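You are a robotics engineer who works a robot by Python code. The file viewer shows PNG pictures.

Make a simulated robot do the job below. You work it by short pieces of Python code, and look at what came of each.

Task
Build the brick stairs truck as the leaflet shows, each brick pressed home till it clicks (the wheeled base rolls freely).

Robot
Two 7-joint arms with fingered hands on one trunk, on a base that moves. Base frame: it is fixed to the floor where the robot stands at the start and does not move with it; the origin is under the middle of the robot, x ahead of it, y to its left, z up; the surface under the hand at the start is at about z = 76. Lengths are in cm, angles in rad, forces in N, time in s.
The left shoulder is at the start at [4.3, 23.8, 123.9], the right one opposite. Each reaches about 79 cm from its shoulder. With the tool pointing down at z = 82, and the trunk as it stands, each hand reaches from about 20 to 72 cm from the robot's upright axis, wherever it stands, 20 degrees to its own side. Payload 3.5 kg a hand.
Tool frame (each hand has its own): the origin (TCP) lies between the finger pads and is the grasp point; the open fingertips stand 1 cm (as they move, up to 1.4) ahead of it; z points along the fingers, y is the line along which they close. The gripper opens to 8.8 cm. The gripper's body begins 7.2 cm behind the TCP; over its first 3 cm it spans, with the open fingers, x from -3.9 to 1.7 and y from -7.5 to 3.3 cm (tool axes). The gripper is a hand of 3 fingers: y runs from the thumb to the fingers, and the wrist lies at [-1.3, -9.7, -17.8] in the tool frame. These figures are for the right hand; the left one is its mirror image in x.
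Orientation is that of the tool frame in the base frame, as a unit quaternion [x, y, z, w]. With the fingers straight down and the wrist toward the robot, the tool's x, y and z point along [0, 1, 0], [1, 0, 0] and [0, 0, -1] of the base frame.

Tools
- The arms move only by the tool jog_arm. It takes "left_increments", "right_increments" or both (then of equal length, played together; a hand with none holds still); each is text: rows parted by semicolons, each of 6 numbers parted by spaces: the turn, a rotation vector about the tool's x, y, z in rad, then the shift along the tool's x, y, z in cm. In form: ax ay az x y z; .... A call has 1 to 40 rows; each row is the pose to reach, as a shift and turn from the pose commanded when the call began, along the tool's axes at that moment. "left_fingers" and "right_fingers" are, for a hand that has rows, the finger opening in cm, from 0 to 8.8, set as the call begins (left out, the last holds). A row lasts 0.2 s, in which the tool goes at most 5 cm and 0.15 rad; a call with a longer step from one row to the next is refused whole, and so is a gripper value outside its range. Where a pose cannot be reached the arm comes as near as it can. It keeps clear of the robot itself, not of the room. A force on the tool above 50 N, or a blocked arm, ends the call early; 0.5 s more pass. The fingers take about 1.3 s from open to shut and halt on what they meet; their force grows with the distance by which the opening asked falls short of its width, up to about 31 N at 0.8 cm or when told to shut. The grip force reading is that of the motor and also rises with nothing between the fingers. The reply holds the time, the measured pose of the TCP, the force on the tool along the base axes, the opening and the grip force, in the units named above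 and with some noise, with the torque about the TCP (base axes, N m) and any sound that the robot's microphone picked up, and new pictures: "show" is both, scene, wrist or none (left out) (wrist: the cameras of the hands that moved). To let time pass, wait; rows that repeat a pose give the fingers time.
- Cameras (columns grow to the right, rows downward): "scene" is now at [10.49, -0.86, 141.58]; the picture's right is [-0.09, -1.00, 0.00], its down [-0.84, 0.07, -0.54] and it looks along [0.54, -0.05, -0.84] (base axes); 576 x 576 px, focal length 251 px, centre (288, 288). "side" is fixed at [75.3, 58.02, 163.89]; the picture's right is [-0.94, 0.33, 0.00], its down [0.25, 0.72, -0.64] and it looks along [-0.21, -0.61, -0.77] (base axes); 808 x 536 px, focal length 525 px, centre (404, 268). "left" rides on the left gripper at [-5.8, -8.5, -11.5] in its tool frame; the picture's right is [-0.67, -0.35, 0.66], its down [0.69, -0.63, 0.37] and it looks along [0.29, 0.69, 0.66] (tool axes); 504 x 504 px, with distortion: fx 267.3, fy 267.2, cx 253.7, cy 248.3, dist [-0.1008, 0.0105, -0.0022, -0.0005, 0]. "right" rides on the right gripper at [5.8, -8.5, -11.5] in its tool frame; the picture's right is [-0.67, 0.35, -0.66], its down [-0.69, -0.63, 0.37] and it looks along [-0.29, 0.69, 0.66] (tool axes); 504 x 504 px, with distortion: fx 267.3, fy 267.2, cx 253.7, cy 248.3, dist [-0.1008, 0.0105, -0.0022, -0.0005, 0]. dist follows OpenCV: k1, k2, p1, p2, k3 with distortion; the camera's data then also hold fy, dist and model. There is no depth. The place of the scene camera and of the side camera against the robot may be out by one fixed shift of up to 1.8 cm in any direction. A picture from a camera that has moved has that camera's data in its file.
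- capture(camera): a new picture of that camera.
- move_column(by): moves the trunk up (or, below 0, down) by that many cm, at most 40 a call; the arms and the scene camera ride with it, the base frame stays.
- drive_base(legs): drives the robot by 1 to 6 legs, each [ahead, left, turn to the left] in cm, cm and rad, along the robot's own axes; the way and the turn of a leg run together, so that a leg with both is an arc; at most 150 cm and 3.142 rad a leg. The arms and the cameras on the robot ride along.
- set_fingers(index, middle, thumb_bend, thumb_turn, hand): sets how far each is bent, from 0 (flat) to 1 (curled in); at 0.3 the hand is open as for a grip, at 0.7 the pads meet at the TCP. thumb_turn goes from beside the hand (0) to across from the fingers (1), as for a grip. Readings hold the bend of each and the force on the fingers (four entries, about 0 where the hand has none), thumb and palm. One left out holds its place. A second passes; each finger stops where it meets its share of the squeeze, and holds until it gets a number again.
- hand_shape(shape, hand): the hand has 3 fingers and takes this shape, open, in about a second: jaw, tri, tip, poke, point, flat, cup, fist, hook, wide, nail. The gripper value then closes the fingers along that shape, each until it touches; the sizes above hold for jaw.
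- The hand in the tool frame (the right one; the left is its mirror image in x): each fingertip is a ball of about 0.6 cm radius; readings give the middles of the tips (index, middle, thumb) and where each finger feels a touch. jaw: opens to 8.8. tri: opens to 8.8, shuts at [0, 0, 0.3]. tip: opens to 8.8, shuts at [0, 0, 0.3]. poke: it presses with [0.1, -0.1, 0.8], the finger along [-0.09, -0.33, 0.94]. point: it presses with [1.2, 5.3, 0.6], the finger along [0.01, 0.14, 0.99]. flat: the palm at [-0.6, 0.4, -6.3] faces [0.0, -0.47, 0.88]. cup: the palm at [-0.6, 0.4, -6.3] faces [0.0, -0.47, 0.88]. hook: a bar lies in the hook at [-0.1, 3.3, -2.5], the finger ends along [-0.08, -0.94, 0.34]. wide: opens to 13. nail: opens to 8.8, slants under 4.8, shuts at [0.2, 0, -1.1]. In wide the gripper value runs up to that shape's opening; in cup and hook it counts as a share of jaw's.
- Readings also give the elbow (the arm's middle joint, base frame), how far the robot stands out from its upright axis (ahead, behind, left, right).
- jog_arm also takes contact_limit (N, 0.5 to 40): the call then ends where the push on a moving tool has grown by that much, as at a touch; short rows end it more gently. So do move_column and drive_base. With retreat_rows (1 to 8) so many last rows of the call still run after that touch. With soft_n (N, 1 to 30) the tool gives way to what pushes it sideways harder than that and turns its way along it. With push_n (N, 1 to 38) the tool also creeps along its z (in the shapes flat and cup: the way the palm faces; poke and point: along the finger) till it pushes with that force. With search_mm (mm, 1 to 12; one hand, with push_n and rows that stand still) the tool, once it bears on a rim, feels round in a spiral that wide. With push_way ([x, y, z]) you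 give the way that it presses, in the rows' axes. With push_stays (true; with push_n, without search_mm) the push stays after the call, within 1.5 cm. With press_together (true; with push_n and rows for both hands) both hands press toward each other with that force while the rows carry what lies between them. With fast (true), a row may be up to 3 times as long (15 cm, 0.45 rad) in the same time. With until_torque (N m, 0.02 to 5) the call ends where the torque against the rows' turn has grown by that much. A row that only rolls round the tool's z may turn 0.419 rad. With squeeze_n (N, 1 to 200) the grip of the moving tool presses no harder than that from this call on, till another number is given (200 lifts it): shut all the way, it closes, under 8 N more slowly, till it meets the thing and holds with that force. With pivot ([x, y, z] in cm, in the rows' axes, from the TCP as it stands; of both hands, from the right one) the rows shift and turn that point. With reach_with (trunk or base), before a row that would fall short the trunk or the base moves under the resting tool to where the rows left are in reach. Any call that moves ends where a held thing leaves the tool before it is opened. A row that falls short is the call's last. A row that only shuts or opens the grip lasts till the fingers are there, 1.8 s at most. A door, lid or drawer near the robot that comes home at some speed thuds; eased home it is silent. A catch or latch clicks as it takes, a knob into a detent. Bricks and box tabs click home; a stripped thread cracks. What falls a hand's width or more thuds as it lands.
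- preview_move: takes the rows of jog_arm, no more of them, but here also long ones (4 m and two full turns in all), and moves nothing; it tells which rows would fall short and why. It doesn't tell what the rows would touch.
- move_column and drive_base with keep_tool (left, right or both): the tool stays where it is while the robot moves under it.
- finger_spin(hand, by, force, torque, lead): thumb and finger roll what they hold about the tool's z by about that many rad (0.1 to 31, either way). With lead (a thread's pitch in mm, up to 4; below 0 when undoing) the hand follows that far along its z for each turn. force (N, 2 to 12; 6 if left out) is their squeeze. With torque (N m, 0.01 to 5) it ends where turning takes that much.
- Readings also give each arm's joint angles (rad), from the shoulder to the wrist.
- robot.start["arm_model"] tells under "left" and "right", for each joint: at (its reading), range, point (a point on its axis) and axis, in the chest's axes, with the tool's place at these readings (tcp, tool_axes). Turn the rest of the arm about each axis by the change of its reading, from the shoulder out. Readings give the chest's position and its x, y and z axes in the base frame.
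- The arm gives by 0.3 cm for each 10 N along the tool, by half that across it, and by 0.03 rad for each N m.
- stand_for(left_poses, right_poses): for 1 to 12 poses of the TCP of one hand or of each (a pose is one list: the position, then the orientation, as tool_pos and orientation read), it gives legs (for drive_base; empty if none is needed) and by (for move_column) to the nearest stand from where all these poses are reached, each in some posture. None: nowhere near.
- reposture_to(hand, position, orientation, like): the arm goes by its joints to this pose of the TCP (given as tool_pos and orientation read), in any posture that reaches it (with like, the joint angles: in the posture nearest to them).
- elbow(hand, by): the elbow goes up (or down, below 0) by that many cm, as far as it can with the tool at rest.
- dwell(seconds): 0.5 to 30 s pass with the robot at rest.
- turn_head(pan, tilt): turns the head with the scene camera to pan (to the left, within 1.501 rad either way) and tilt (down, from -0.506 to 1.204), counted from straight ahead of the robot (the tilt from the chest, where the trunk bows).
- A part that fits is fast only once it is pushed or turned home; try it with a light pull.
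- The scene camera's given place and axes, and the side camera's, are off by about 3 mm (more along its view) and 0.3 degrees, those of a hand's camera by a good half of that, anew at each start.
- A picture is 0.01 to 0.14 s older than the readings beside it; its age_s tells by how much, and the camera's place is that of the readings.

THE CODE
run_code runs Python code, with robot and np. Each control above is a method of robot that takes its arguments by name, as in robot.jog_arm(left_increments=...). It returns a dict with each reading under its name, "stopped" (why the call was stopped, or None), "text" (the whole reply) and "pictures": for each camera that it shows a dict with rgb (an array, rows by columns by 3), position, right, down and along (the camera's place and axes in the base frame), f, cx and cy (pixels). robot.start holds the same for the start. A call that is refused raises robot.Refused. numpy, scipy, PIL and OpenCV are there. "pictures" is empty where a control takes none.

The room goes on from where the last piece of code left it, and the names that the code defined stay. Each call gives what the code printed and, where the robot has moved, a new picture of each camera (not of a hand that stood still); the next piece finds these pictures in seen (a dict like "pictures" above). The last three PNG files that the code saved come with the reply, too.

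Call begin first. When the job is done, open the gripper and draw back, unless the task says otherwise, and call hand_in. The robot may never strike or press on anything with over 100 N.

Request:
begin()

```text
The code runs in /workdir/runs/start0.
time: 0.0
left_tool_pos: [51.4, 6.93, 110.58]
left_orientation: [0.708, 0.707, 0.0, -0.001]
left_ft_force: [0.2, -0.3, -0.6]
left_moment: [0.02, -0.01, 0.01]
left_width: 8.76
left_gripper_force: 0.0
left_shape: jaw
left_bend: [0.3, 0.3, 0.3, 0.97]
left_finger forces: [0.0, 0.1, 0.0, 0.0, 0.0, 0.0]
left_fingertips: [[-0.56, 4.83, 0.16], [0.92, 5.0, 0.3], [0.02, -4.97, 0.09]]
left_joint angles: [0.906, -0.216, -0.009, 1.826, 0.792, -2.642, 1.269]
left_elbow: [25.8, 13.62, 105.15]
right_tool_pos: [38.28, -27.02, 103.43]
right_orientation: [0.707, 0.707, 0.0, -0.001]
right_ft_force: [-0.5, 0.5, -0.2]
right_moment: [0.01, -0.03, 0.0]
right_width: 8.75
right_gripper_force: 0.0
right_shape: jaw
right_bend: [0.3, 0.3, 0.3, 0.97]
right_finger forces: [0.0, 0.0, 0.0, 0.0, 0.0, 0.0]
right_fingertips: [[0.53, 4.96, 0.23], [-0.98, 5.02, 0.26], [-0.01, -5.06, 0.09]]
right_joint angles: [0.321, 0.468, 0.096, 2.449, 1.618, -2.702, 1.538]
right_elbow: [14.05, -36.71, 98.35]
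trunk travel left (down, up): [-31.0, 14.5]
robot x, y, heading: [0.05, -0.1, -0.001]
stands out: [57.8, 23.0, 31.5, 44.0]
chest position: [-0.98, -0.19, 123.48]
chest axes: [[0.9982, 0.0001, -0.0595], [0.0, 1.0, 0.001], [0.0595, -0.001, 0.9982]]
head pan, tilt: [-0.086, 0.935]
at 0 s; pictures: scene, right, left, side
```

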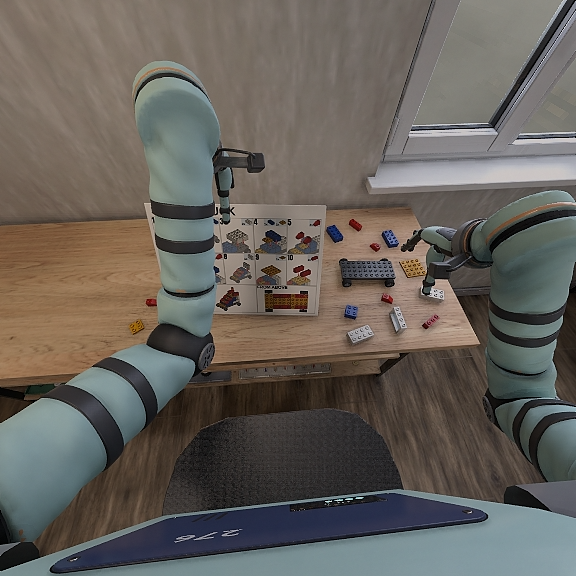

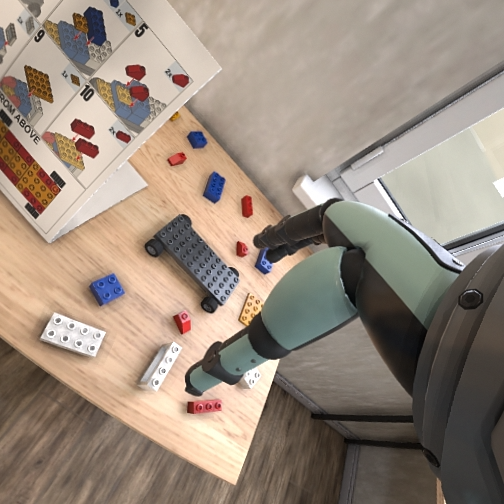

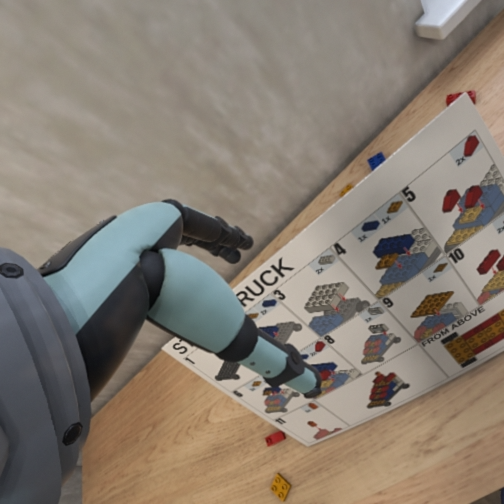

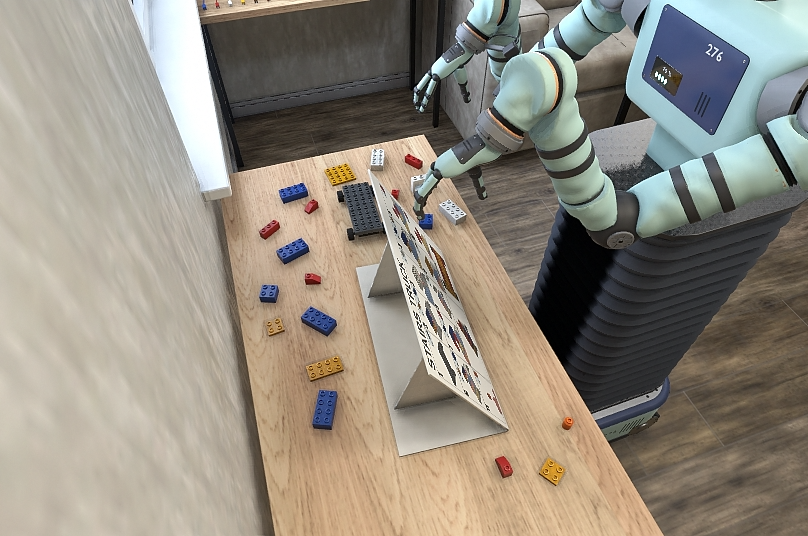

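```python
import time, json
print(robot.start.keys())
for k,v in robot.start['pictures'].items():
    print(k, {a:(b if a!='rgb' else b.shape) for a,b in v.items()})
print(robot.start['arm_model'])
from PIL import Image
def save(a,name,box=None,scale=1):
    im=Image.fromarray(a)
    if box: im=im.crop(box)
    im=im.resize((int(im.width*scale),int(im.height*scale)),Image.LANCZOS)
    im.save(name)
P=robot.start['pictures']
save(P['scene']['rgb'],'a.png',(120,180,480,380),3.5)
save(P['side']['rgb'],'b.png',(220,120,620,510),3)
print([m for m in dir(robot) if not m.startswith('_')])
```

```text
dict_keys(['stopped', 'text', 'time', 'left_tool_pos', 'left_orientation', 'left_ft_force', 'left_moment', 'left_width', 'left_gripper_force', 'left_shape', 'left_bend', 'left_finger forces', 'left_fingertips', 'left_joint angles', 'left_elbow', 'right_tool_pos', 'right_orientation', 'right_ft_force', 'right_moment', 'right_width', 'right_gripper_force', 'right_shape', 'right_bend', 'right_finger forces', 'right_fingertips', 'right_joint angles', 'right_elbow', 'trunk travel left (down, up)', 'robot x, y, heading', 'stands out', 'chest position', 'chest axes', 'head pan, tilt', 'pictures', 'arm_model'])
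scene {'position': array([ 10.49,  -0.86, 141.58]), 'right': array([-0.0851, -0.9964,  0.004 ]), 'down': array([-0.8357,  0.0691, -0.5448]), 'along': array([ 0.5425, -0.0497, -0.8386]), 'f': 251.2, 'cx': 288.0, 'cy': 288.0, 'age_s': 0.127, 'rgb': (576, 576, 3)}
right {'position': array([ 29.84, -21.19, 114.88]), 'right': array([ 0.3489, -0.6708,  0.6545]), 'down': array([-0.6302, -0.6849, -0.3658]), 'along': array([ 0.6936, -0.2848, -0.6616]), 'f': 267.3, 'cx': 253.7, 'cy': 248.3, 'fy': 267.2, 'dist': array([-0.1008,  0.0105, -0.0022, -0.0005,  0.    ]), 'model': 'radial', 'age_s': 0.103, 'rgb': (504, 504, 3)}
left {'position': array([ 42.8 ,   1.18, 121.86]), 'right': array([-0.3488, -0.6688, -0.6565]), 'down': array([-0.6305,  0.6857, -0.3637]), 'along': array([ 0.6935,  0.2871, -0.6608]), 'f': 267.3, 'cx': 253.7, 'cy': 248.3, 'fy': 267.2, 'dist': array([-0.1008,  0.0105, -0.0022, -0.0005,  0.    ]), 'model': 'radial', 'age_s': 0.118, 'rgb': (504, 504, 3)}
side {'position': array([ 75.3 ,  58.02, 163.89]), 'right': array([-0.9444,  0.3287,  0.    ]), 'down': array([ 0.2516,  0.7227, -0.6437]), 'along': array([-0.2116, -0.6079, -0.7653]), 'f': 524.6, 'cx': 404.0, 'cy': 268.0, 'age_s': 0.105, 'rgb': (536, 808, 3)}
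{'left': {'at': [0.9053, -0.21625, -0.0082, 1.82614, 0.79273, -2.6433, 1.26885], 'range': [[-1.15192, 2.96706], [-0.40143, 2.56563], [-2.56563, 2.56563], [0.03491, 2.51327], [-2.86234, 2.86234], [-2.86234, 2.86234], [-3.00197, 3.00197]], 'point': [[3.73, 17.43, 0.09], [5.29, 23.94, 0.81], [11.48, 21.11, -5.12], [27.7, 13.81, -16.8], [33.9, 11.36, -9.9], [42.06, 8.4, 7.5], [45.63, 8.4, 3.31]], 'axis': [[0.0006, -0.9556, -0.2945], [0.6158, -0.2317, 0.753], [-0.6855, 0.3137, 0.6571], [-0.3935, -0.9189, 0.0281], [-0.4195, 0.1523, -0.8949], [-0.9535, -0.2579, -0.1558], [-0.649, 0.0005, 0.7608]], 'slides': [False, False, False, False, False, False, False], 'tcp': [52.8, 7.12, -9.66], 'tool_axes': [[-0.0003, 1.0, -0.0009], [0.9982, 0.0003, 0.0604], [0.0604, -0.0009, -0.9982]]}, 'right': {'at': [0.32097, 0.46792, 0.09529, 2.44887, 1.61775, -2.70212, 1.53729], 'range': [[-1.15192, 2.96706], [-0.40143, 2.56563], [-2.56563, 2.56563], [0.03491, 2.51327], [-2.86234, 2.86234], [-2.86234, 2.86234], [-3.00197, 3.00197]], 'point': [[3.72, -17.17, 0.13], [4.35, -23.88, 0.23], [7.18, -27.83, -7.39], [16.48, -37.02, -24.17], [22.43, -34.69, -17.01], [29.41, -28.05, -0.13], [32.97, -28.05, -4.31]], 'axis': [[-0.0007, -0.955, 0.2965], [-0.9483, -0.0935, -0.3033], [0.3128, -0.4371, -0.8433], [-0.1437, -0.8994, 0.4128], [0.3589, 0.3414, 0.8687], [0.9831, -0.0289, 0.181], [0.6489, -0.0008, -0.7609]], 'slides': [False, False, False, False, False, False, False], 'tcp': [40.15, -26.8, -17.29], 'tool_axes': [[0.0, 1.0, -0.001], [0.9982, 0.0, 0.0603], [0.0603, -0.001, -0.9982]]}}
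['Refused', 'start']
at 0 s; pictures: a.png, b.png
```

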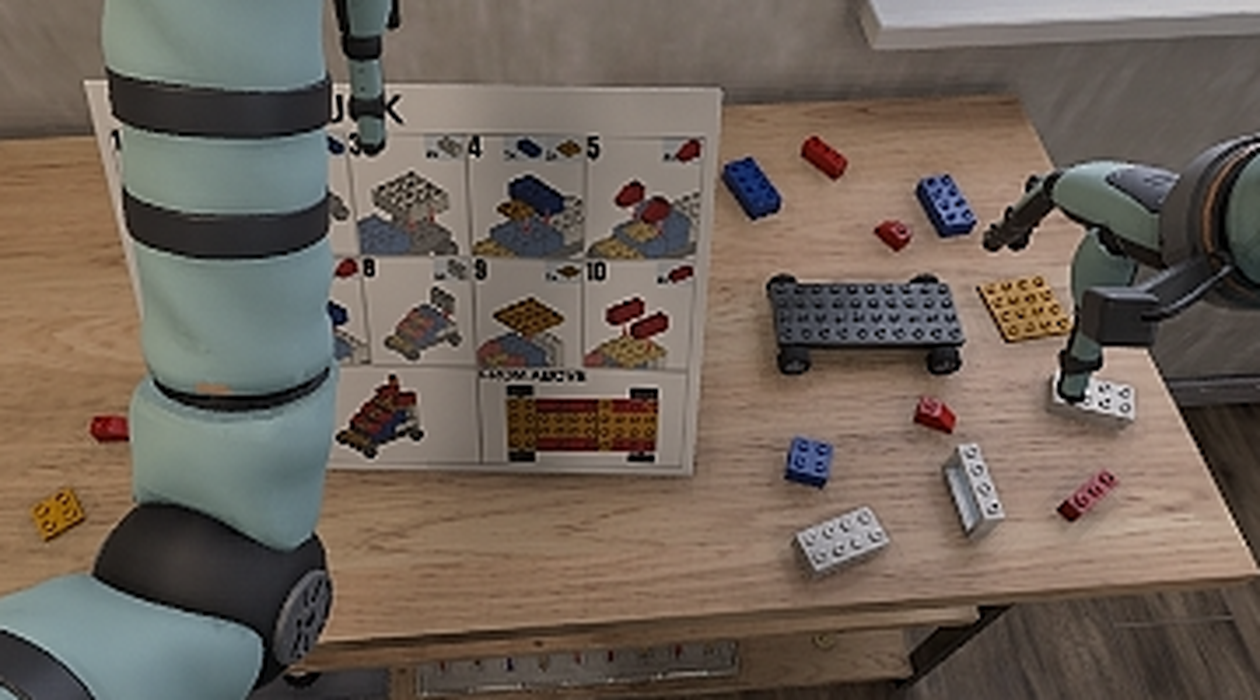

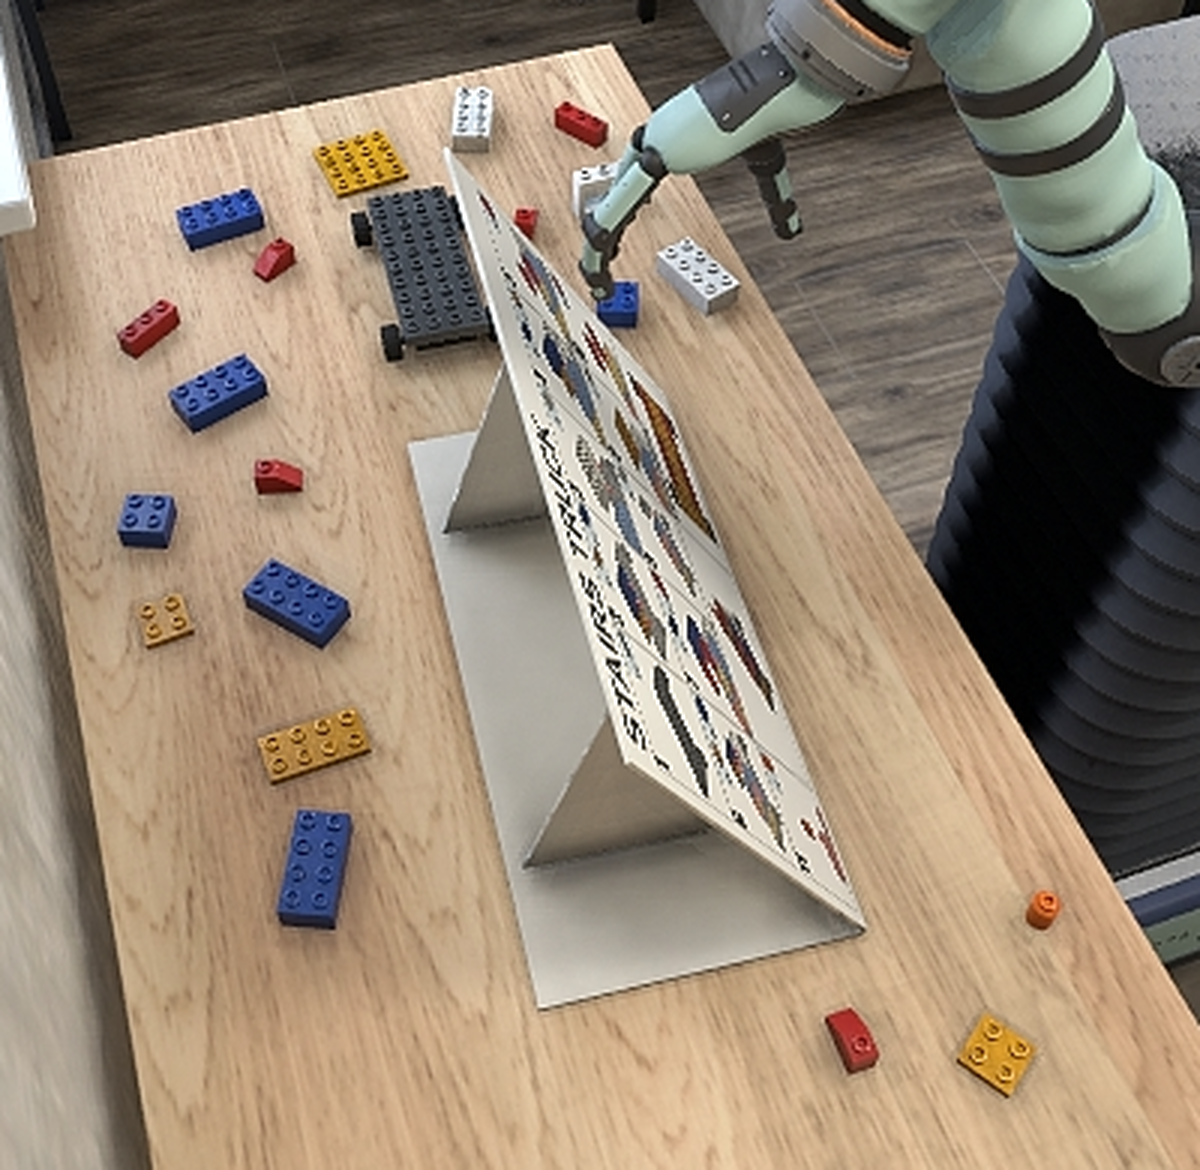

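```python
lib = r'''
import numpy as np, cv2
from PIL import Image, ImageDraw
from scipy.spatial.transform import Rotation as Rot
np.set_printoptions(precision=3,suppress=True,linewidth=160)
def save(a,name,box=None,scale=1):
    im=Image.fromarray(a)
    if box: im=im.crop(tuple(int(b) for b in box))
    im=im.resize((int(im.width*scale),int(im.height*scale)),Image.BICUBIC)
    im.save(name); return im
def KD(c):
    K=np.array([[c['f'],0,c['cx']],[0,c.get('fy',c['f']),c['cy']],[0,0,1.]])
    D=np.array(c.get('dist',np.zeros(5)),float)
    return K,D
def camR(c):
    M=np.array([c['right'],c['down'],c['along']],float).T
    u,s,vt=np.linalg.svd(M); return u@vt
def ray(c,uv):
    K,D=KD(c)
    p=cv2.undistortPointsIter(np.array(uv,float).reshape(-1,1,2),K,D,None,None,(3,50,1e-9)).reshape(-1,2)
    d=np.c_[p,np.ones(len(p))]@camR(c).T
    d/=np.linalg.norm(d,axis=1)[:,None]
    return d if np.ndim(uv)>1 else d[0]
def proj(c,X):
    K,D=KD(c); X=np.array(X,float)
    Y=(X.reshape(-1,3)-c['position'])@camR(c)
    x=Y[:,0]/Y[:,2]; y=Y[:,1]/Y[:,2]; r2=x*x+y*y
    k=1+D[0]*r2+D[1]*r2*r2+D[4]*r2**3
    xd=x*k+2*D[2]*x*y+D[3]*(r2+2*x*x); yd=y*k+D[2]*(r2+2*y*y)+2*D[3]*x*y
    o=np.c_[K[0,0]*xd+K[0,2],K[1,1]*yd+K[1,2]]
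    bad=(Y[:,2]<=0.1)|(r2>4)
    o[bad]=-1e4
    return o if X.ndim>1 else o[0]
def onz(c,uv,z):
    d=ray(c,uv); p=np.array(c['position'])
    if d.ndim==1: return p+d*(z-p[2])/d[2]
    return p+d*((z-p[2])/d[:,2])[:,None]
def tri(*obs):
    A=np.zeros((3,3)); b=np.zeros(3)
    for c,uv in obs:
        d=ray(c,uv); M=np.eye(3)-np.outer(d,d); A+=M; b+=M@c['position']
    X=np.linalg.solve(A,b)
    return X,[np.round(proj(c,X)-np.array(uv),1) for c,uv in obs]
def rectify(c,O,U,V,w,h,ppc):
    xs=(np.arange(int(w*ppc))+.5)/ppc; ys=(np.arange(int(h*ppc))+.5)/ppc
    gx,gy=np.meshgrid(xs,ys)
    X=np.array(O)+gx[...,None]*np.array(U)+gy[...,None]*np.array(V)
    uv=proj(c,X.reshape(-1,3)).reshape(gx.shape+(2,)).astype(np.float32)
    return cv2.remap(c['rgb'],uv[...,0],uv[...,1],cv2.INTER_CUBIC)
'''
open('lib.py','w').write(lib); exec(lib)
S=P['scene'];D_=P['side']
print('TR',tri((S,(326,205)),(D_,(369,169))))
print('TL',tri((S,(144,203)),(D_,(429,374))))
print('BL',onz(D_,(508,430),76), 'BR',onz(S,(318,315.5),76))
print('stand back', onz(D_,(400,456),76),onz(D_,(356.5,267),76))
print('table corners', tri((S,(479,345)),(D_,(424,135))),tri((S,(411,208)),(D_,(232,174))))
print('blue2x2',tri((S,(351,310)),(D_,(426,218))))
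print('yellow4x4',tri((S,(413,268)),(D_,(340,173))))
print('base',tri((S,(367,269.5)),(D_,(363,207))))
```

```text
TR (array([ 56.95 , -13.725, 103.628]), [array([-0. ,  0.1]), array([-0. , -0.1])])
TL (array([ 61.349,  27.998, 103.456]), [array([ 0.4, -0.3]), array([0.7, 0.5])])
BL [46.023 28.887 76.   ] BR [ 42.696 -12.63   76.   ]
stand back [65.219 27.008 76.   ] [ 60.741 -15.493  76.   ]
table corners (array([ 30.119, -54.718,  76.54 ]), [array([ 0.5, -0.4]), array([0.3, 0.5])]) (array([ 82.361, -53.111,  78.994]), [array([-1.,  1.]), array([-1. , -1.7])])
blue2x2 (array([ 42.15 , -21.647,  79.173]), [array([ 0.3, -0.3]), array([0.3, 0.3])])
yellow4x4 (array([ 56.375, -45.51 ,  77.509]), [array([ 0.3, -0.3]), array([0.3, 0.4])])
base (array([ 55.023, -29.234,  80.019]), [array([-0.1,  0.1]), array([-0.2, -0.2])])
at 0 s; pictures: none, as the robot has not moved
```

```python
lib2 = r'''
ST={'r':robot.start}
def upd(r):
    ST['r']=r; return r
def pose(h):
    r=ST['r']; return np.array(r[h+'_tool_pos'],float), Rot.from_quat(r[h+'_orientation'])
def rd(t=0.5):
    return upd(robot.dwell(seconds=t))
def fmt(rows): return '; '.join(' '.join('%.4f'%v for v in r) for r in rows)
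def mkrows(p0,R0,way,step=3.0,astep=0.1,hold=0):
    rows=[]; pa,Ra=p0,R0
    for pb,Rb in way:
        pb=np.array(pb,float)
        if Rb is None: Rb=Ra
        dv=(Ra.inv()*Rb).as_rotvec()
        n=int(max(1,np.ceil(np.linalg.norm(pb-pa)/step-1e-6),np.ceil(np.linalg.norm(dv)/astep-1e-6)))
        for i in range(1,n+1):
            p=pa+(pb-pa)*i/n; R=Ra*Rot.from_rotvec(dv*i/n)
            rows.append(np.r_[(R0.inv()*R).as_rotvec(),R0.inv().apply(p-p0)])
        pa,Ra=pb,Rb
    rows+= [rows[-1]]*hold
    return rows
def brief(h,r=None):
    r=r or ST['r']
    R=Rot.from_quat(r[h+'_orientation']).as_matrix()
    print(h,'t',r['time'],'pos',r[h+'_tool_pos'],'z',R[:,2],'y',R[:,1],'F',r[h+'_ft_force'],'M',r[h+'_moment'],'w',r[h+'_width'],'gf',r[h+'_gripper_force'],'stop',r['stopped'], {k:v for k,v in r.items() if 'sound' in k})
def move(h,way,step=3.0,astep=0.1,hold=0,fingers=None,quiet=False,**kw):
    p0,R0=pose(h)
    rows=mkrows(p0,R0,way,step,astep,hold)
    assert len(rows)<=40, len(rows)
    a={h+'_increments':fmt(rows)}
    if fingers is not None: a[h+'_fingers']=fingers
    r=upd(robot.jog_arm(**a,**kw))
    if not quiet: brief(h)
    return r
def preview(h,way):
    p0,R0=pose(h)
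    rows=mkrows(p0,R0,way,5,0.15)
    if len(rows)>40: rows=mkrows(p0,R0,way,10,0.3)
    r=robot.preview_move(**{h+'_increments':fmt(rows)})
    print(r['text']); return r
RD=Rot.from_matrix(np.array([[0,1,0],[1,0,0],[0,0,-1.]]).T)
def down(yaw=0): return Rot.from_euler('z',yaw,degrees=True)*RD
def cap(c):
    return robot.capture(camera=c)['pictures'][c]
'''
open('lib2.py','w').write(lib2); exec(lib2)
r=preview('left',[((38,12,112),None),((33,42,108),down(0))])
r=move('left',[((38,12,112),None),((33,42,108),down(0))])
print(r['text'])
```

```text
left hand would fall short: row 5, 6, 7, 8 (row 5: joint 4, 6 at its end (1 is at the shoulder); short by 1.1 cm and 0.0 rad; another posture of the arm reaches the last pose; with reach_with the robot looks for a place from which the rows are in reach)
left fingertips at the last pose, as now bent (base frame): [[37.7, 41.5, 107.7], [37.8, 42.9, 107.6], [27.8, 42.0, 107.8]]
left t 3.5 pos [36.64, 18.43, 111.2] z [-0.001  0.001 -1.   ] y [ 1.     0.    -0.001] F [-0.1, -0.5, -0.2] M [-0.02, -0.02, -0.05] w 8.77 gf 0.1 stop None {}
time: 3.5
left_tool_pos: [36.64, 18.43, 111.2]
left_orientation: [0.707, 0.707, 0.0, -0.001]
left_ft_force: [-0.1, -0.5, -0.2]
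left_moment: [-0.02, -0.02, -0.05]
left_width: 8.77
left_gripper_force: 0.1
left_shape: jaw
left_bend: [0.3, 0.3, 0.3, 0.97]
left_finger forces: [0.1, 0.1, 0.1, 0.1, 0.0, 0.0]
left_fingertips: [[-0.56, 4.83, 0.16], [0.92, 5.0, 0.3], [0.02, -4.97, 0.09]]
left_joint angles: [0.84, 0.88, -0.377, 2.515, 2.19, -2.827, 2.463]
left_elbow: [24.63, 43.22, 112.68]
left hand out of reach, approached as far as the arm can: row 8 (row 8: joint 4, 6 at its end (1 is at the shoulder); short by 1.9 cm and 0.0 rad)
right_tool_pos: [38.3, -26.84, 103.51]
right_orientation: [0.707, 0.707, 0.0, -0.001]
right_ft_force: [-0.2, 0.7, 0.3]
right_moment: [0.01, -0.01, -0.01]
right_width: 8.76
right_gripper_force: 0.1
right_shape: jaw
right_bend: [0.3, 0.3, 0.3, 0.97]
right_finger forces: [0.0, 0.0, 0.0, 0.1, 0.0, 0.0]
right_fingertips: [[0.53, 4.96, 0.23], [-0.98, 5.02, 0.26], [-0.01, -5.06, 0.09]]
right_joint angles: [0.321, 0.459, 0.098, 2.445, 1.614, -2.705, 1.531]
right_elbow: [13.97, -36.9, 98.25]
left joints allow a turn about the tool's z of: [2.269, -0.349]
trunk travel left (down, up): [-31.0, 14.5]
robot x, y, heading: [0.05, -0.1, -0.001]
stands out: [44.7, 23.0, 50.7, 43.6]
chest position: [-1.18, -0.03, 123.61]
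chest axes: [[0.9983, 0.0001, -0.0587], [-0.0001, 1.0, 0.0], [0.0587, 0.0, 0.9983]]
head pan, tilt: [-0.086, 0.935]
at 4 s; pictures: scene, left, side
```

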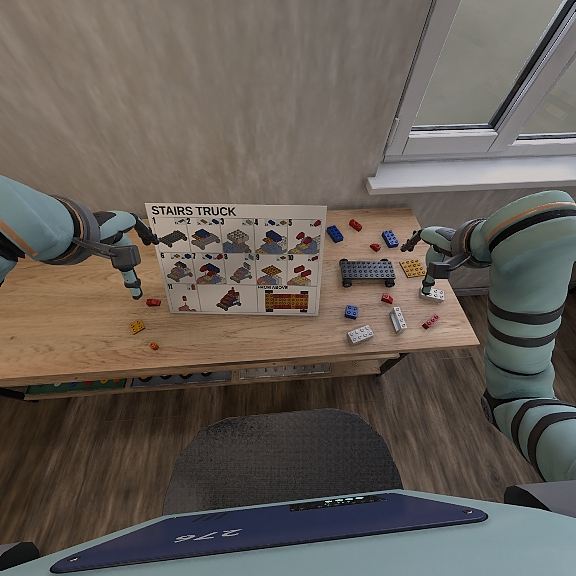

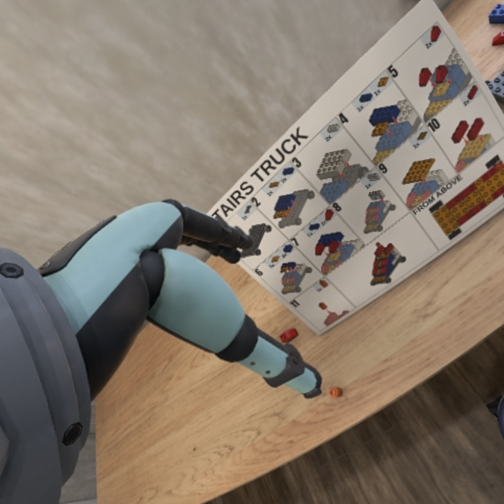

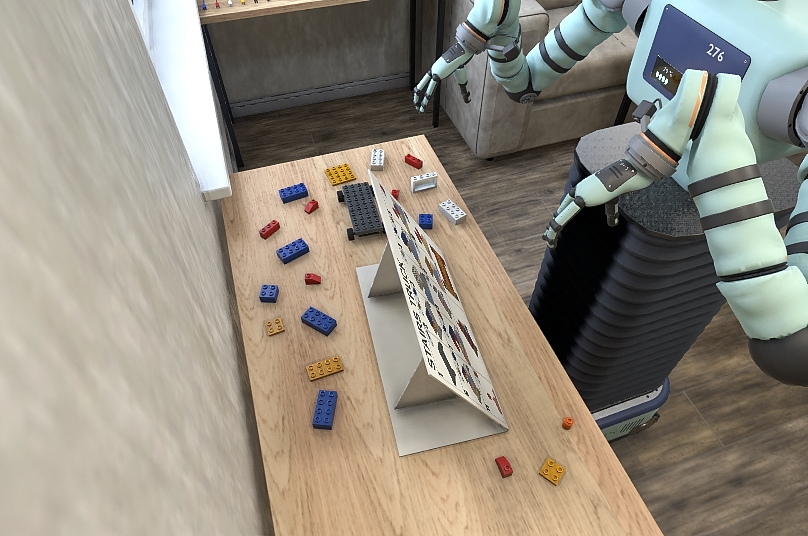

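```python
lib3 = r'''
from scipy.optimize import least_squares
AM=robot.start['arm_model']
def chest(r=None):
    r=r or ST['r']
    M=np.array(r['chest axes'],float).T
    u,s,vt=np.linalg.svd(M)
    return np.array(r['chest position'],float), u@vt
def fk(h,q,ch=None,pts=False):
    m=AM[h]; c,C=ch or chest()
    R=np.eye(3); t=np.zeros(3); Pn=[]
    for i in range(7):
        a=np.array(m['axis'][i]); a=a/np.linalg.norm(a); p=np.array(m['point'][i])
        Pn.append(c+C@(R@p+t))
        Ri=cv2.Rodrigues(a*(q[i]-m['at'][i]))[0]
        t=t+R@(p-Ri@p); R=R@Ri
    pos=c+C@(R@np.array(m['tcp'])+t); Rt=C@R@np.array(m['tool_axes']).T
    return (pos,Rt,np.array(Pn)) if pts else (pos,Rt)
def ik(h,p,R,q0=None,ch=None,w=0.02,margin=0.06):
    rg=np.array(AM[h]['range']); lo=rg[:,0]+margin; hi=rg[:,1]-margin
    if q0 is None: q0=ST['r'][h+'_joint angles']
    q0=np.clip(np.array(q0,float),lo+1e-3,hi-1e-3); Rm=R.as_matrix(); ch=ch or chest()
    def f(q):
        pp,RR=fk(h,q,ch)
        return np.r_[pp-p,20*cv2.Rodrigues(Rm.T@RR)[0].ravel(),w*(q-q0)]
    s=least_squares(f,q0,bounds=(lo,hi),max_nfev=60)
    return s.x,np.linalg.norm(s.fun[:6])
CAMP={'right':np.array([5.8,-8.5,-11.5]),'left':np.array([-5.8,-8.5,-11.5])}
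def camrel(h,c,r):
    p=np.array(r[h+'_tool_pos']); R=Rot.from_quat(r[h+'_orientation'])
    return R.inv().apply(c['position']-p), R.as_matrix().T@camR(c)
CAMR={h:camrel(h,robot.start['pictures'][h],robot.start) for h in ('left','right')}
def fakecam(h,p,R):
    c=dict(robot.start['pictures'][h]); t,M=CAMR[h]; MM=R.as_matrix()@M
    c.update(position=np.array(p)+R.apply(t),right=MM[:,0],down=MM[:,1],along=MM[:,2]); return c
'''
open('lib3.py','w').write(lib3); exec(lib3)
for h in ('left','right'):
    print(fk(h,ST['r'][h+'_joint angles'],pts=True), ST['r'][h+'_tool_pos'])
print(CAMR)
TL=np.array([61.349,27.998,103.456]);TR=np.array([56.95,-13.725,103.628]);BL=np.array([46.1,28.9,76.3]);BR=np.array([42.7,-12.63,76.3])
LU=((TR-TL)+(BR-BL)); LU[2]=0; LU/=np.linalg.norm(LU)
LV=((BL-TL)+(BR-TR)); LV-=LU*(LV@LU); LV/=np.linalg.norm(LV)
LN=np.cross(LV,LU); print(LU,LV,LN)
im=rectify(seen['scene'],TL-LU-LV,LU,LV,44,34,25); save(im,'a.png')
im=rectify(seen['left'],TL-LU-LV,LU,LV,44,34,25); save(im,'b.png')
```

```text
(array([ 36.417,  18.555, 111.477]), array([[-0.001,  1.   ,  0.   ],
       [ 1.   ,  0.001,  0.001],
       [ 0.001,  0.   , -1.   ]]), array([[  2.547,  17.4  , 123.481],
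       [  4.057,  23.94 , 124.018],
       [  9.481,  30.153, 120.349],
       [ 24.44 ,  43.34 , 112.923],
       [ 27.128,  35.869, 118.31 ],
       [ 26.726,  19.801, 129.253],
       [ 30.041,  19.811, 124.858]])) [36.64, 18.43, 111.2]
(array([ 37.95, -26.82, 103.9 ]), array([[ 0.   ,  1.   , -0.   ],
       [ 1.   , -0.   ,  0.001],
       [ 0.001, -0.   , -1.   ]]), array([[  2.543, -17.2  , 123.521],
       [  3.178, -23.91 , 123.584],
       [  5.559, -27.787, 115.776],
       [ 13.864, -36.816,  98.397],
       [ 20.249, -34.563, 105.198],
       [ 28.27 , -28.097, 121.678],
       [ 31.57 , -28.09 , 117.29 ]])) [38.3, -26.84, 103.51]
{'left': (array([ -5.746,  -8.608, -11.276]), array([[-0.67 ,  0.684,  0.287],
       [-0.347, -0.631,  0.694],
       [ 0.656,  0.366,  0.66 ]])), 'right': (array([  5.846,  -8.456, -11.43 ]), array([[-0.67 , -0.685, -0.286],
       [ 0.348, -0.63 ,  0.695],
       [-0.656,  0.366,  0.66 ]]))}
[-0.093 -0.996  0.   ] [-0.475  0.044 -0.879] [-0.875  0.082  0.477]
at 4 s; pictures: a.png, b.png
```

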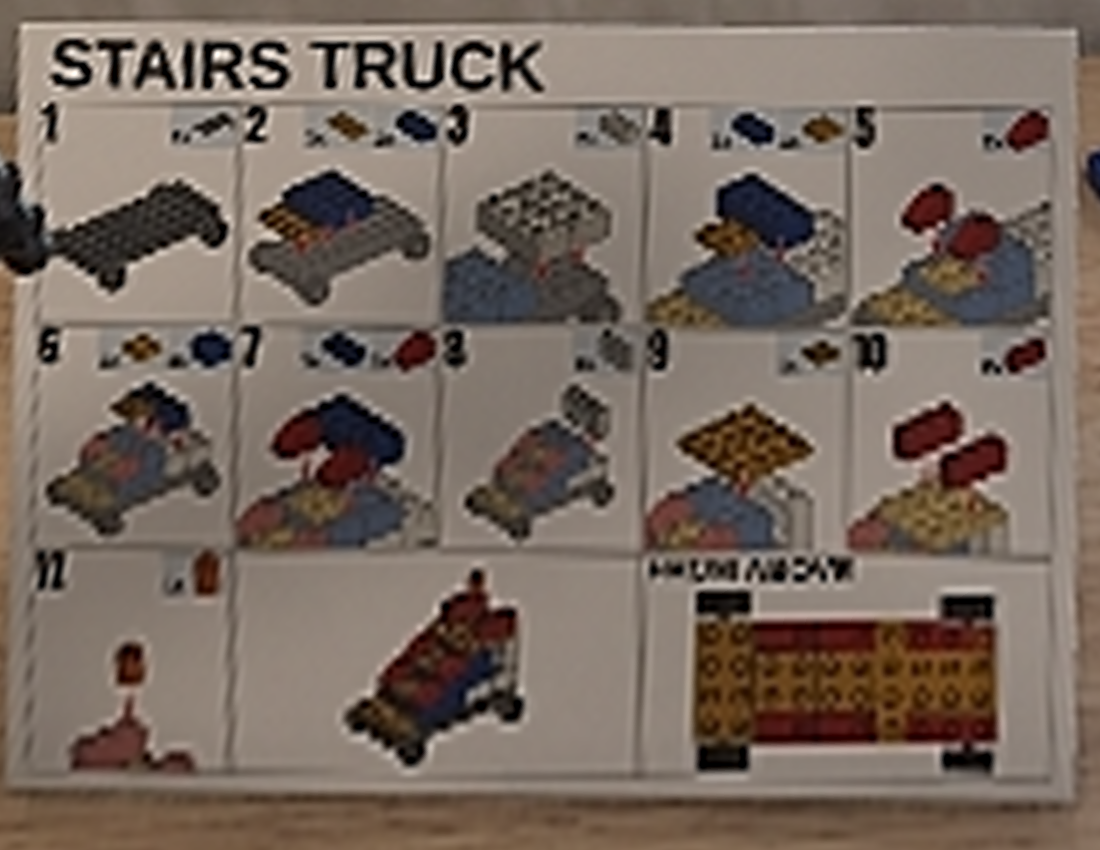

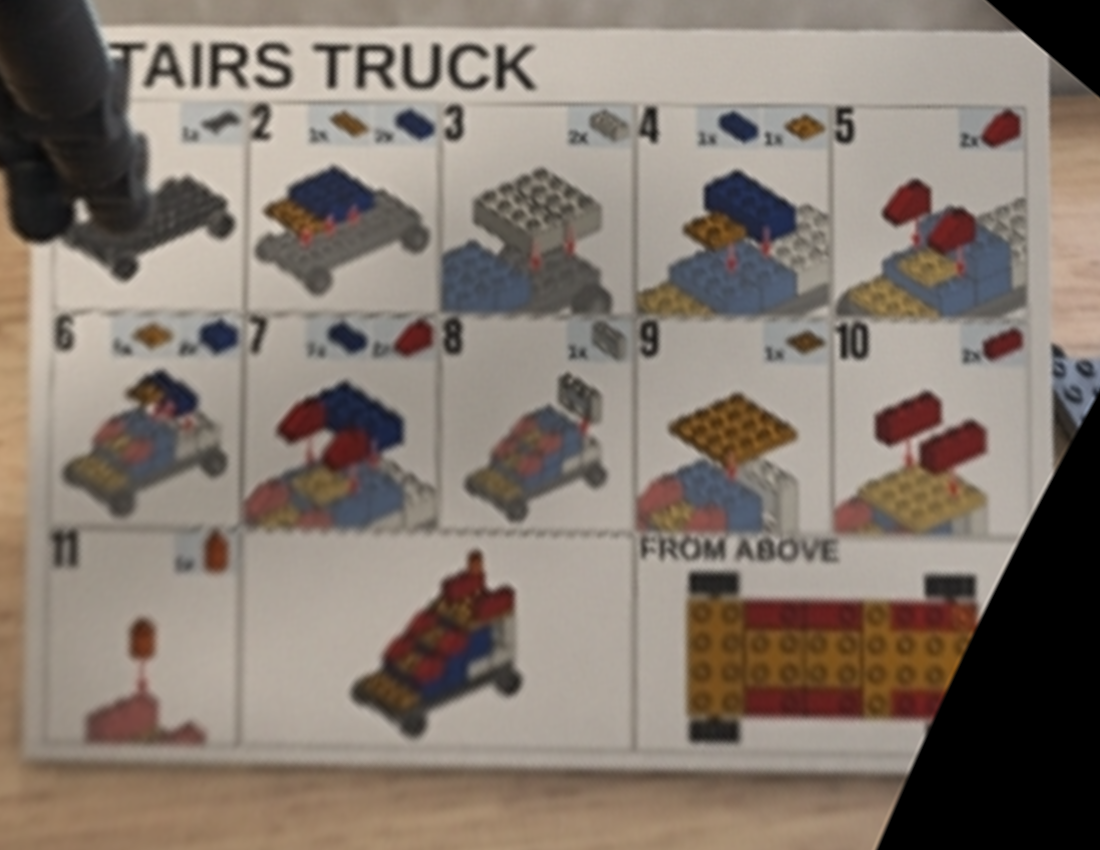

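```python
def LP(u,v): return TL+LU*u+LV*v
def boxpts(lo,hi): return np.array([[x,y,z] for x in (lo[0],hi[0]) for y in (lo[1],hi[1]) for z in (lo[2],hi[2])])
FIST=np.r_[boxpts([-2.4,-4.4,-10.9],[2.3,3.5,-1]),boxpts([-4.5,-9,-14],[3,3.3,-7.2]),boxpts([3.5,-11,-14],[8,-6,-9])]
def planview(h,T,q0,dist=14,pix=(175,160),clear=3.0):
    rg=np.array(AM[h]['range']); lo=rg[:,0]+.12; hi=rg[:,1]-.12; ch=chest()
    q0=np.clip(np.array(q0,float),lo+1e-3,hi-1e-3)
    t,M=CAMR[h]; dpx=np.array([(pix[0]-253.7)/267,(pix[1]-248.3)/267,1]); dpx/=np.linalg.norm(dpx)
    def f(q):
        p,R,Pn=fk(h,q,ch,True)
        cp=p+R@t; Y=(R@M).T@(T-cp); d=np.linalg.norm(Y)
        X=p+FIST@R.T
        cl=(X-TL)@LN
        return np.r_[20*(Y/d-dpx),(d-dist)*1.0,5*((cp-T)/d-LN),5*np.minimum(cl-clear,0),5*np.minimum(X[:,2]-82,0),np.minimum(Pn[3:,2]-92,0),0.5*(q-q0)]
    s=least_squares(f,q0,bounds=(lo,hi),max_nfev=100)
    p,R,Pn=fk(h,s.x,ch,True); X=p+FIST@R.T; cp=p+R@t
    print('q',s.x,'p',p,'z',R[:,2],'d %.1f cos %.2f clear %.1f minz %.1f'%(np.linalg.norm(cp-T),(cp-T)@LN/np.linalg.norm(cp-T),((X-TL)@LN).min(),X[:,2].min()),'elbow',Pn[3],'pix',proj(fakecam(h,p,Rot.from_matrix(R)),T))
    return s.x,p,Rot.from_matrix(R)
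q=ST['r']['right_joint angles']; plans=[]
for (u,v) in [(33,24),(36,14),(36,8),(28,8),(28,15),(20,15),(20,8),(12,8),(10,15),(5,15),(6,24),(17,24)]:
    q,p,R=planview('right',LP(u,v),q); plans.append((u,v,q,p,R))
```

```text
q [ 0.51   0.18  -1.073  1.609  0.492 -2.562  2.374] p [40.224 -9.943 83.309] z [ 0.128 -0.446 -0.886] d 15.6 cos 0.93 clear 2.9 minz 82.0 elbow [ 17.696 -25.483  97.029] pix [165.498 150.559]
q [ 0.589  0.26  -0.904  1.791  0.578 -2.679  2.215] p [ 44.815 -13.456  92.117] z [ 0.164 -0.472 -0.866] d 15.6 cos 0.92 clear 2.9 minz 90.6 elbow [ 20.451 -27.624  98.897] pix [165.009 151.312]
q [ 0.669  0.228 -0.775  1.804  0.643 -2.742  2.131] p [ 47.608 -13.682  97.297] z [ 0.159 -0.459 -0.874] d 15.6 cos 0.92 clear 2.9 minz 95.8 elbow [ 22.658 -26.396 100.348] pix [165.013 151.293]
q [ 0.777  0.012 -0.813  1.55   0.58  -2.742  2.169] p [48.419 -5.773 97.428] z [ 0.162 -0.472 -0.867] d 15.6 cos 0.93 clear 2.9 minz 95.9 elbow [ 23.993 -19.26  101.763] pix [165.015 151.244]
q [ 0.681  0.029 -0.954  1.522  0.519 -2.687  2.234] p [45.248 -5.552 91.606] z [ 0.165 -0.508 -0.846] d 15.6 cos 0.92 clear 2.9 minz 89.9 elbow [ 21.645 -20.177  99.703] pix [165.108 151.172]
q [ 0.796 -0.206 -0.92   1.193  0.493 -2.573  2.369] p [45.535  2.762 90.684] z [ 0.146 -0.4   -0.905] d 15.6 cos 0.93 clear 2.9 minz 89.5 elbow [ 22.062 -12.78  102.373] pix [165.041 151.168]
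q [ 0.9   -0.216 -0.769  1.22   0.532 -2.63   2.323] p [48.684  2.657 96.467] z [ 0.141 -0.356 -0.924] d 15.6 cos 0.92 clear 2.9 minz 95.5 elbow [ 24.12  -12.029 104.67 ] pix [165.027 151.275]
q [ 1.169 -0.281 -0.896  0.91   0.92  -2.258  2.882] p [48.159 13.645 93.737] z [ 0.145  0.153 -0.977] d 15.7 cos 0.93 clear 2.9 minz 94.1 elbow [ 26.417  -8.267 110.51 ] pix [165.253 150.747]
q [ 1.239 -0.281 -1.234  0.819  1.129 -2.018  2.882] p [44.99  15.353 88.072] z [ 0.08   0.149 -0.986] d 15.8 cos 0.94 clear 2.9 minz 88.5 elbow [ 26.472  -7.594 111.353] pix [166.684 148.908]
q [ 1.358 -0.281 -1.375  0.73   1.276 -1.472  2.882] p [44.92  22.316 87.675] z [ 0.034  0.529 -0.848] d 15.8 cos 0.91 clear 2.9 minz 86.3 elbow [ 27.183  -6.735 113.779] pix [169.777 145.534]
q [ 1.293 -0.281 -1.569  0.781  1.283 -1.567  2.564] p [41.351 17.649 81.891] z [-0.105  0.185 -0.977] d 17.0 cos 0.93 clear 2.9 minz 82.0 elbow [ 26.52   -7.326 111.755] pix [168.122 147.574]
q [ 1.228 -0.281 -1.744  0.854  1.399 -2.332  2.809] p [41.813  5.909 83.418] z [ 0.143 -0.462 -0.875] d 15.6 cos 0.93 clear 2.9 minz 82.0 elbow [ 25.756  -7.973 109.832] pix [165.251 150.969]
at 4 s; pictures: none, as the robot has not moved
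```

```python
r=preview('left',[((40,24,110),down(0)),((38,48,102),down(30))])
if 'short' not in r['text']:
    move('left',[((40,24,110),down(0)),((38,48,102),down(30))])
upd(robot.hand_shape(shape='fist',hand='right'))
q,p,R=planview('right',LP(33,15),plans[1][2],dist=22,clear=8)
r=preview('right',[(p,R)])
```

```text
every row is in reach
left fingertips at the last pose, as now bent (base frame): [[42.6, 50.0, 101.7], [42.0, 51.3, 101.6], [33.8, 45.5, 101.8]]
left t 7.1 pos [38.24, 47.84, 102.09] z [-0.004  0.    -1.   ] y [ 0.865  0.502 -0.004] F [0.4, 0.6, 0.3] M [0.04, 0.04, 0.04] w 8.77 gf 0.1 stop None {}
q [ 0.553  0.363 -0.973  2.096  0.674 -2.574  2.13 ] p [ 40.471 -10.024  93.442] z [ 0.217 -0.275 -0.937] d 22.6 cos 0.99 clear 8.0 minz 92.7 elbow [ 19.603 -30.697  98.859] pix [173.788 159.093]
every row is in reach
right fingertips at the last pose, as now bent (base frame): [[38.9, -8.2, 97.7], [38.6, -9.4, 97.6], [42.1, -8.1, 95.2]]
at 9 s; pictures: scene, right, left, side
```

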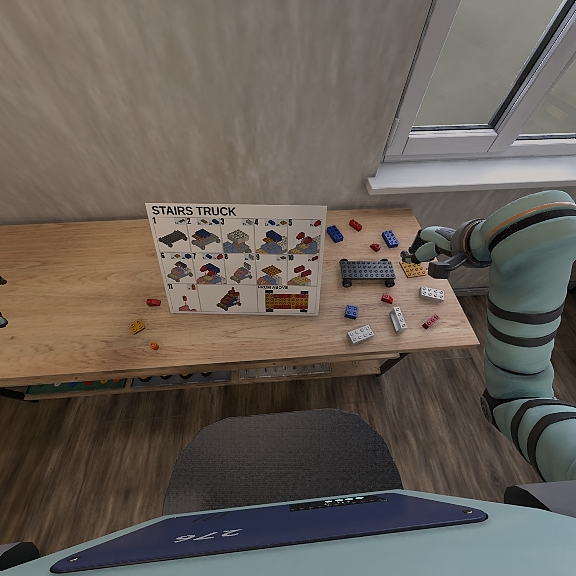

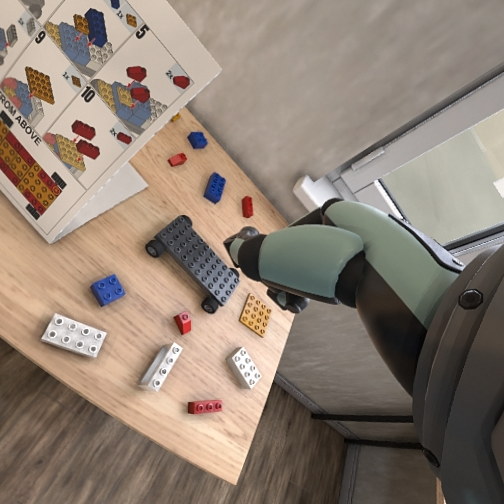

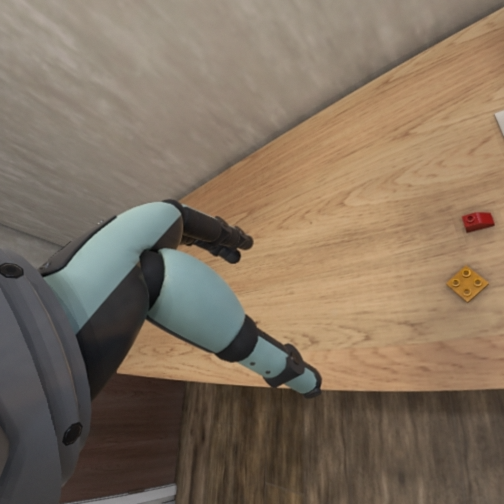

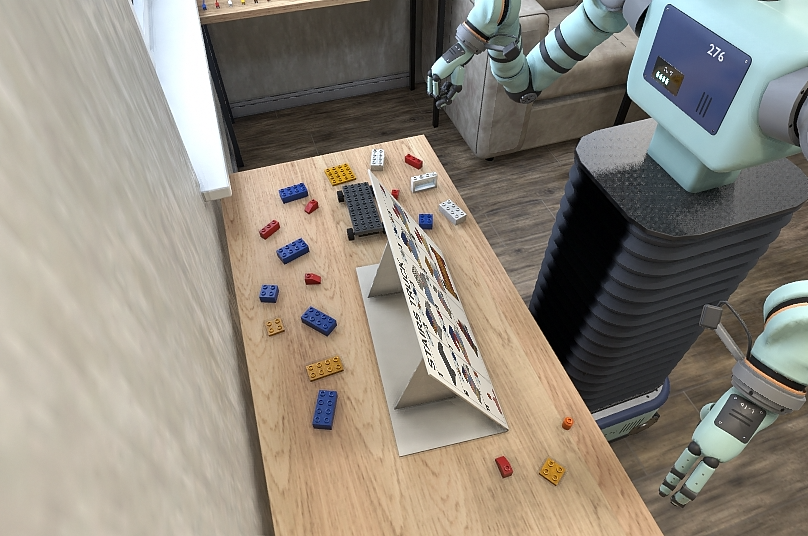

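```python
IM={}
IM['side0']=seen['side']; IM['scene0']=seen['scene']; IM['r0']=seen['right']; IM['l0']=seen['left']
move('right',[(p,R)],hold=2)
c=cap('right'); IM['r1']=c
save(c['rgb'],'a.png',None,2)
im=rectify(c,TL-LU-LV,LU,LV,44,34,30); save(im,'b.png')
```

```text
right t 11.6 pos [40.34, -10.12, 93.44] z [ 0.214 -0.278 -0.937] y [ 0.942 -0.195  0.273] F [0.7, 0.6, 0.0] M [0.01, -0.01, 0.01] w 0.01 gf 0.0 stop None {}
at 12 s; pictures: scene, right, side, a.png, b.png
```

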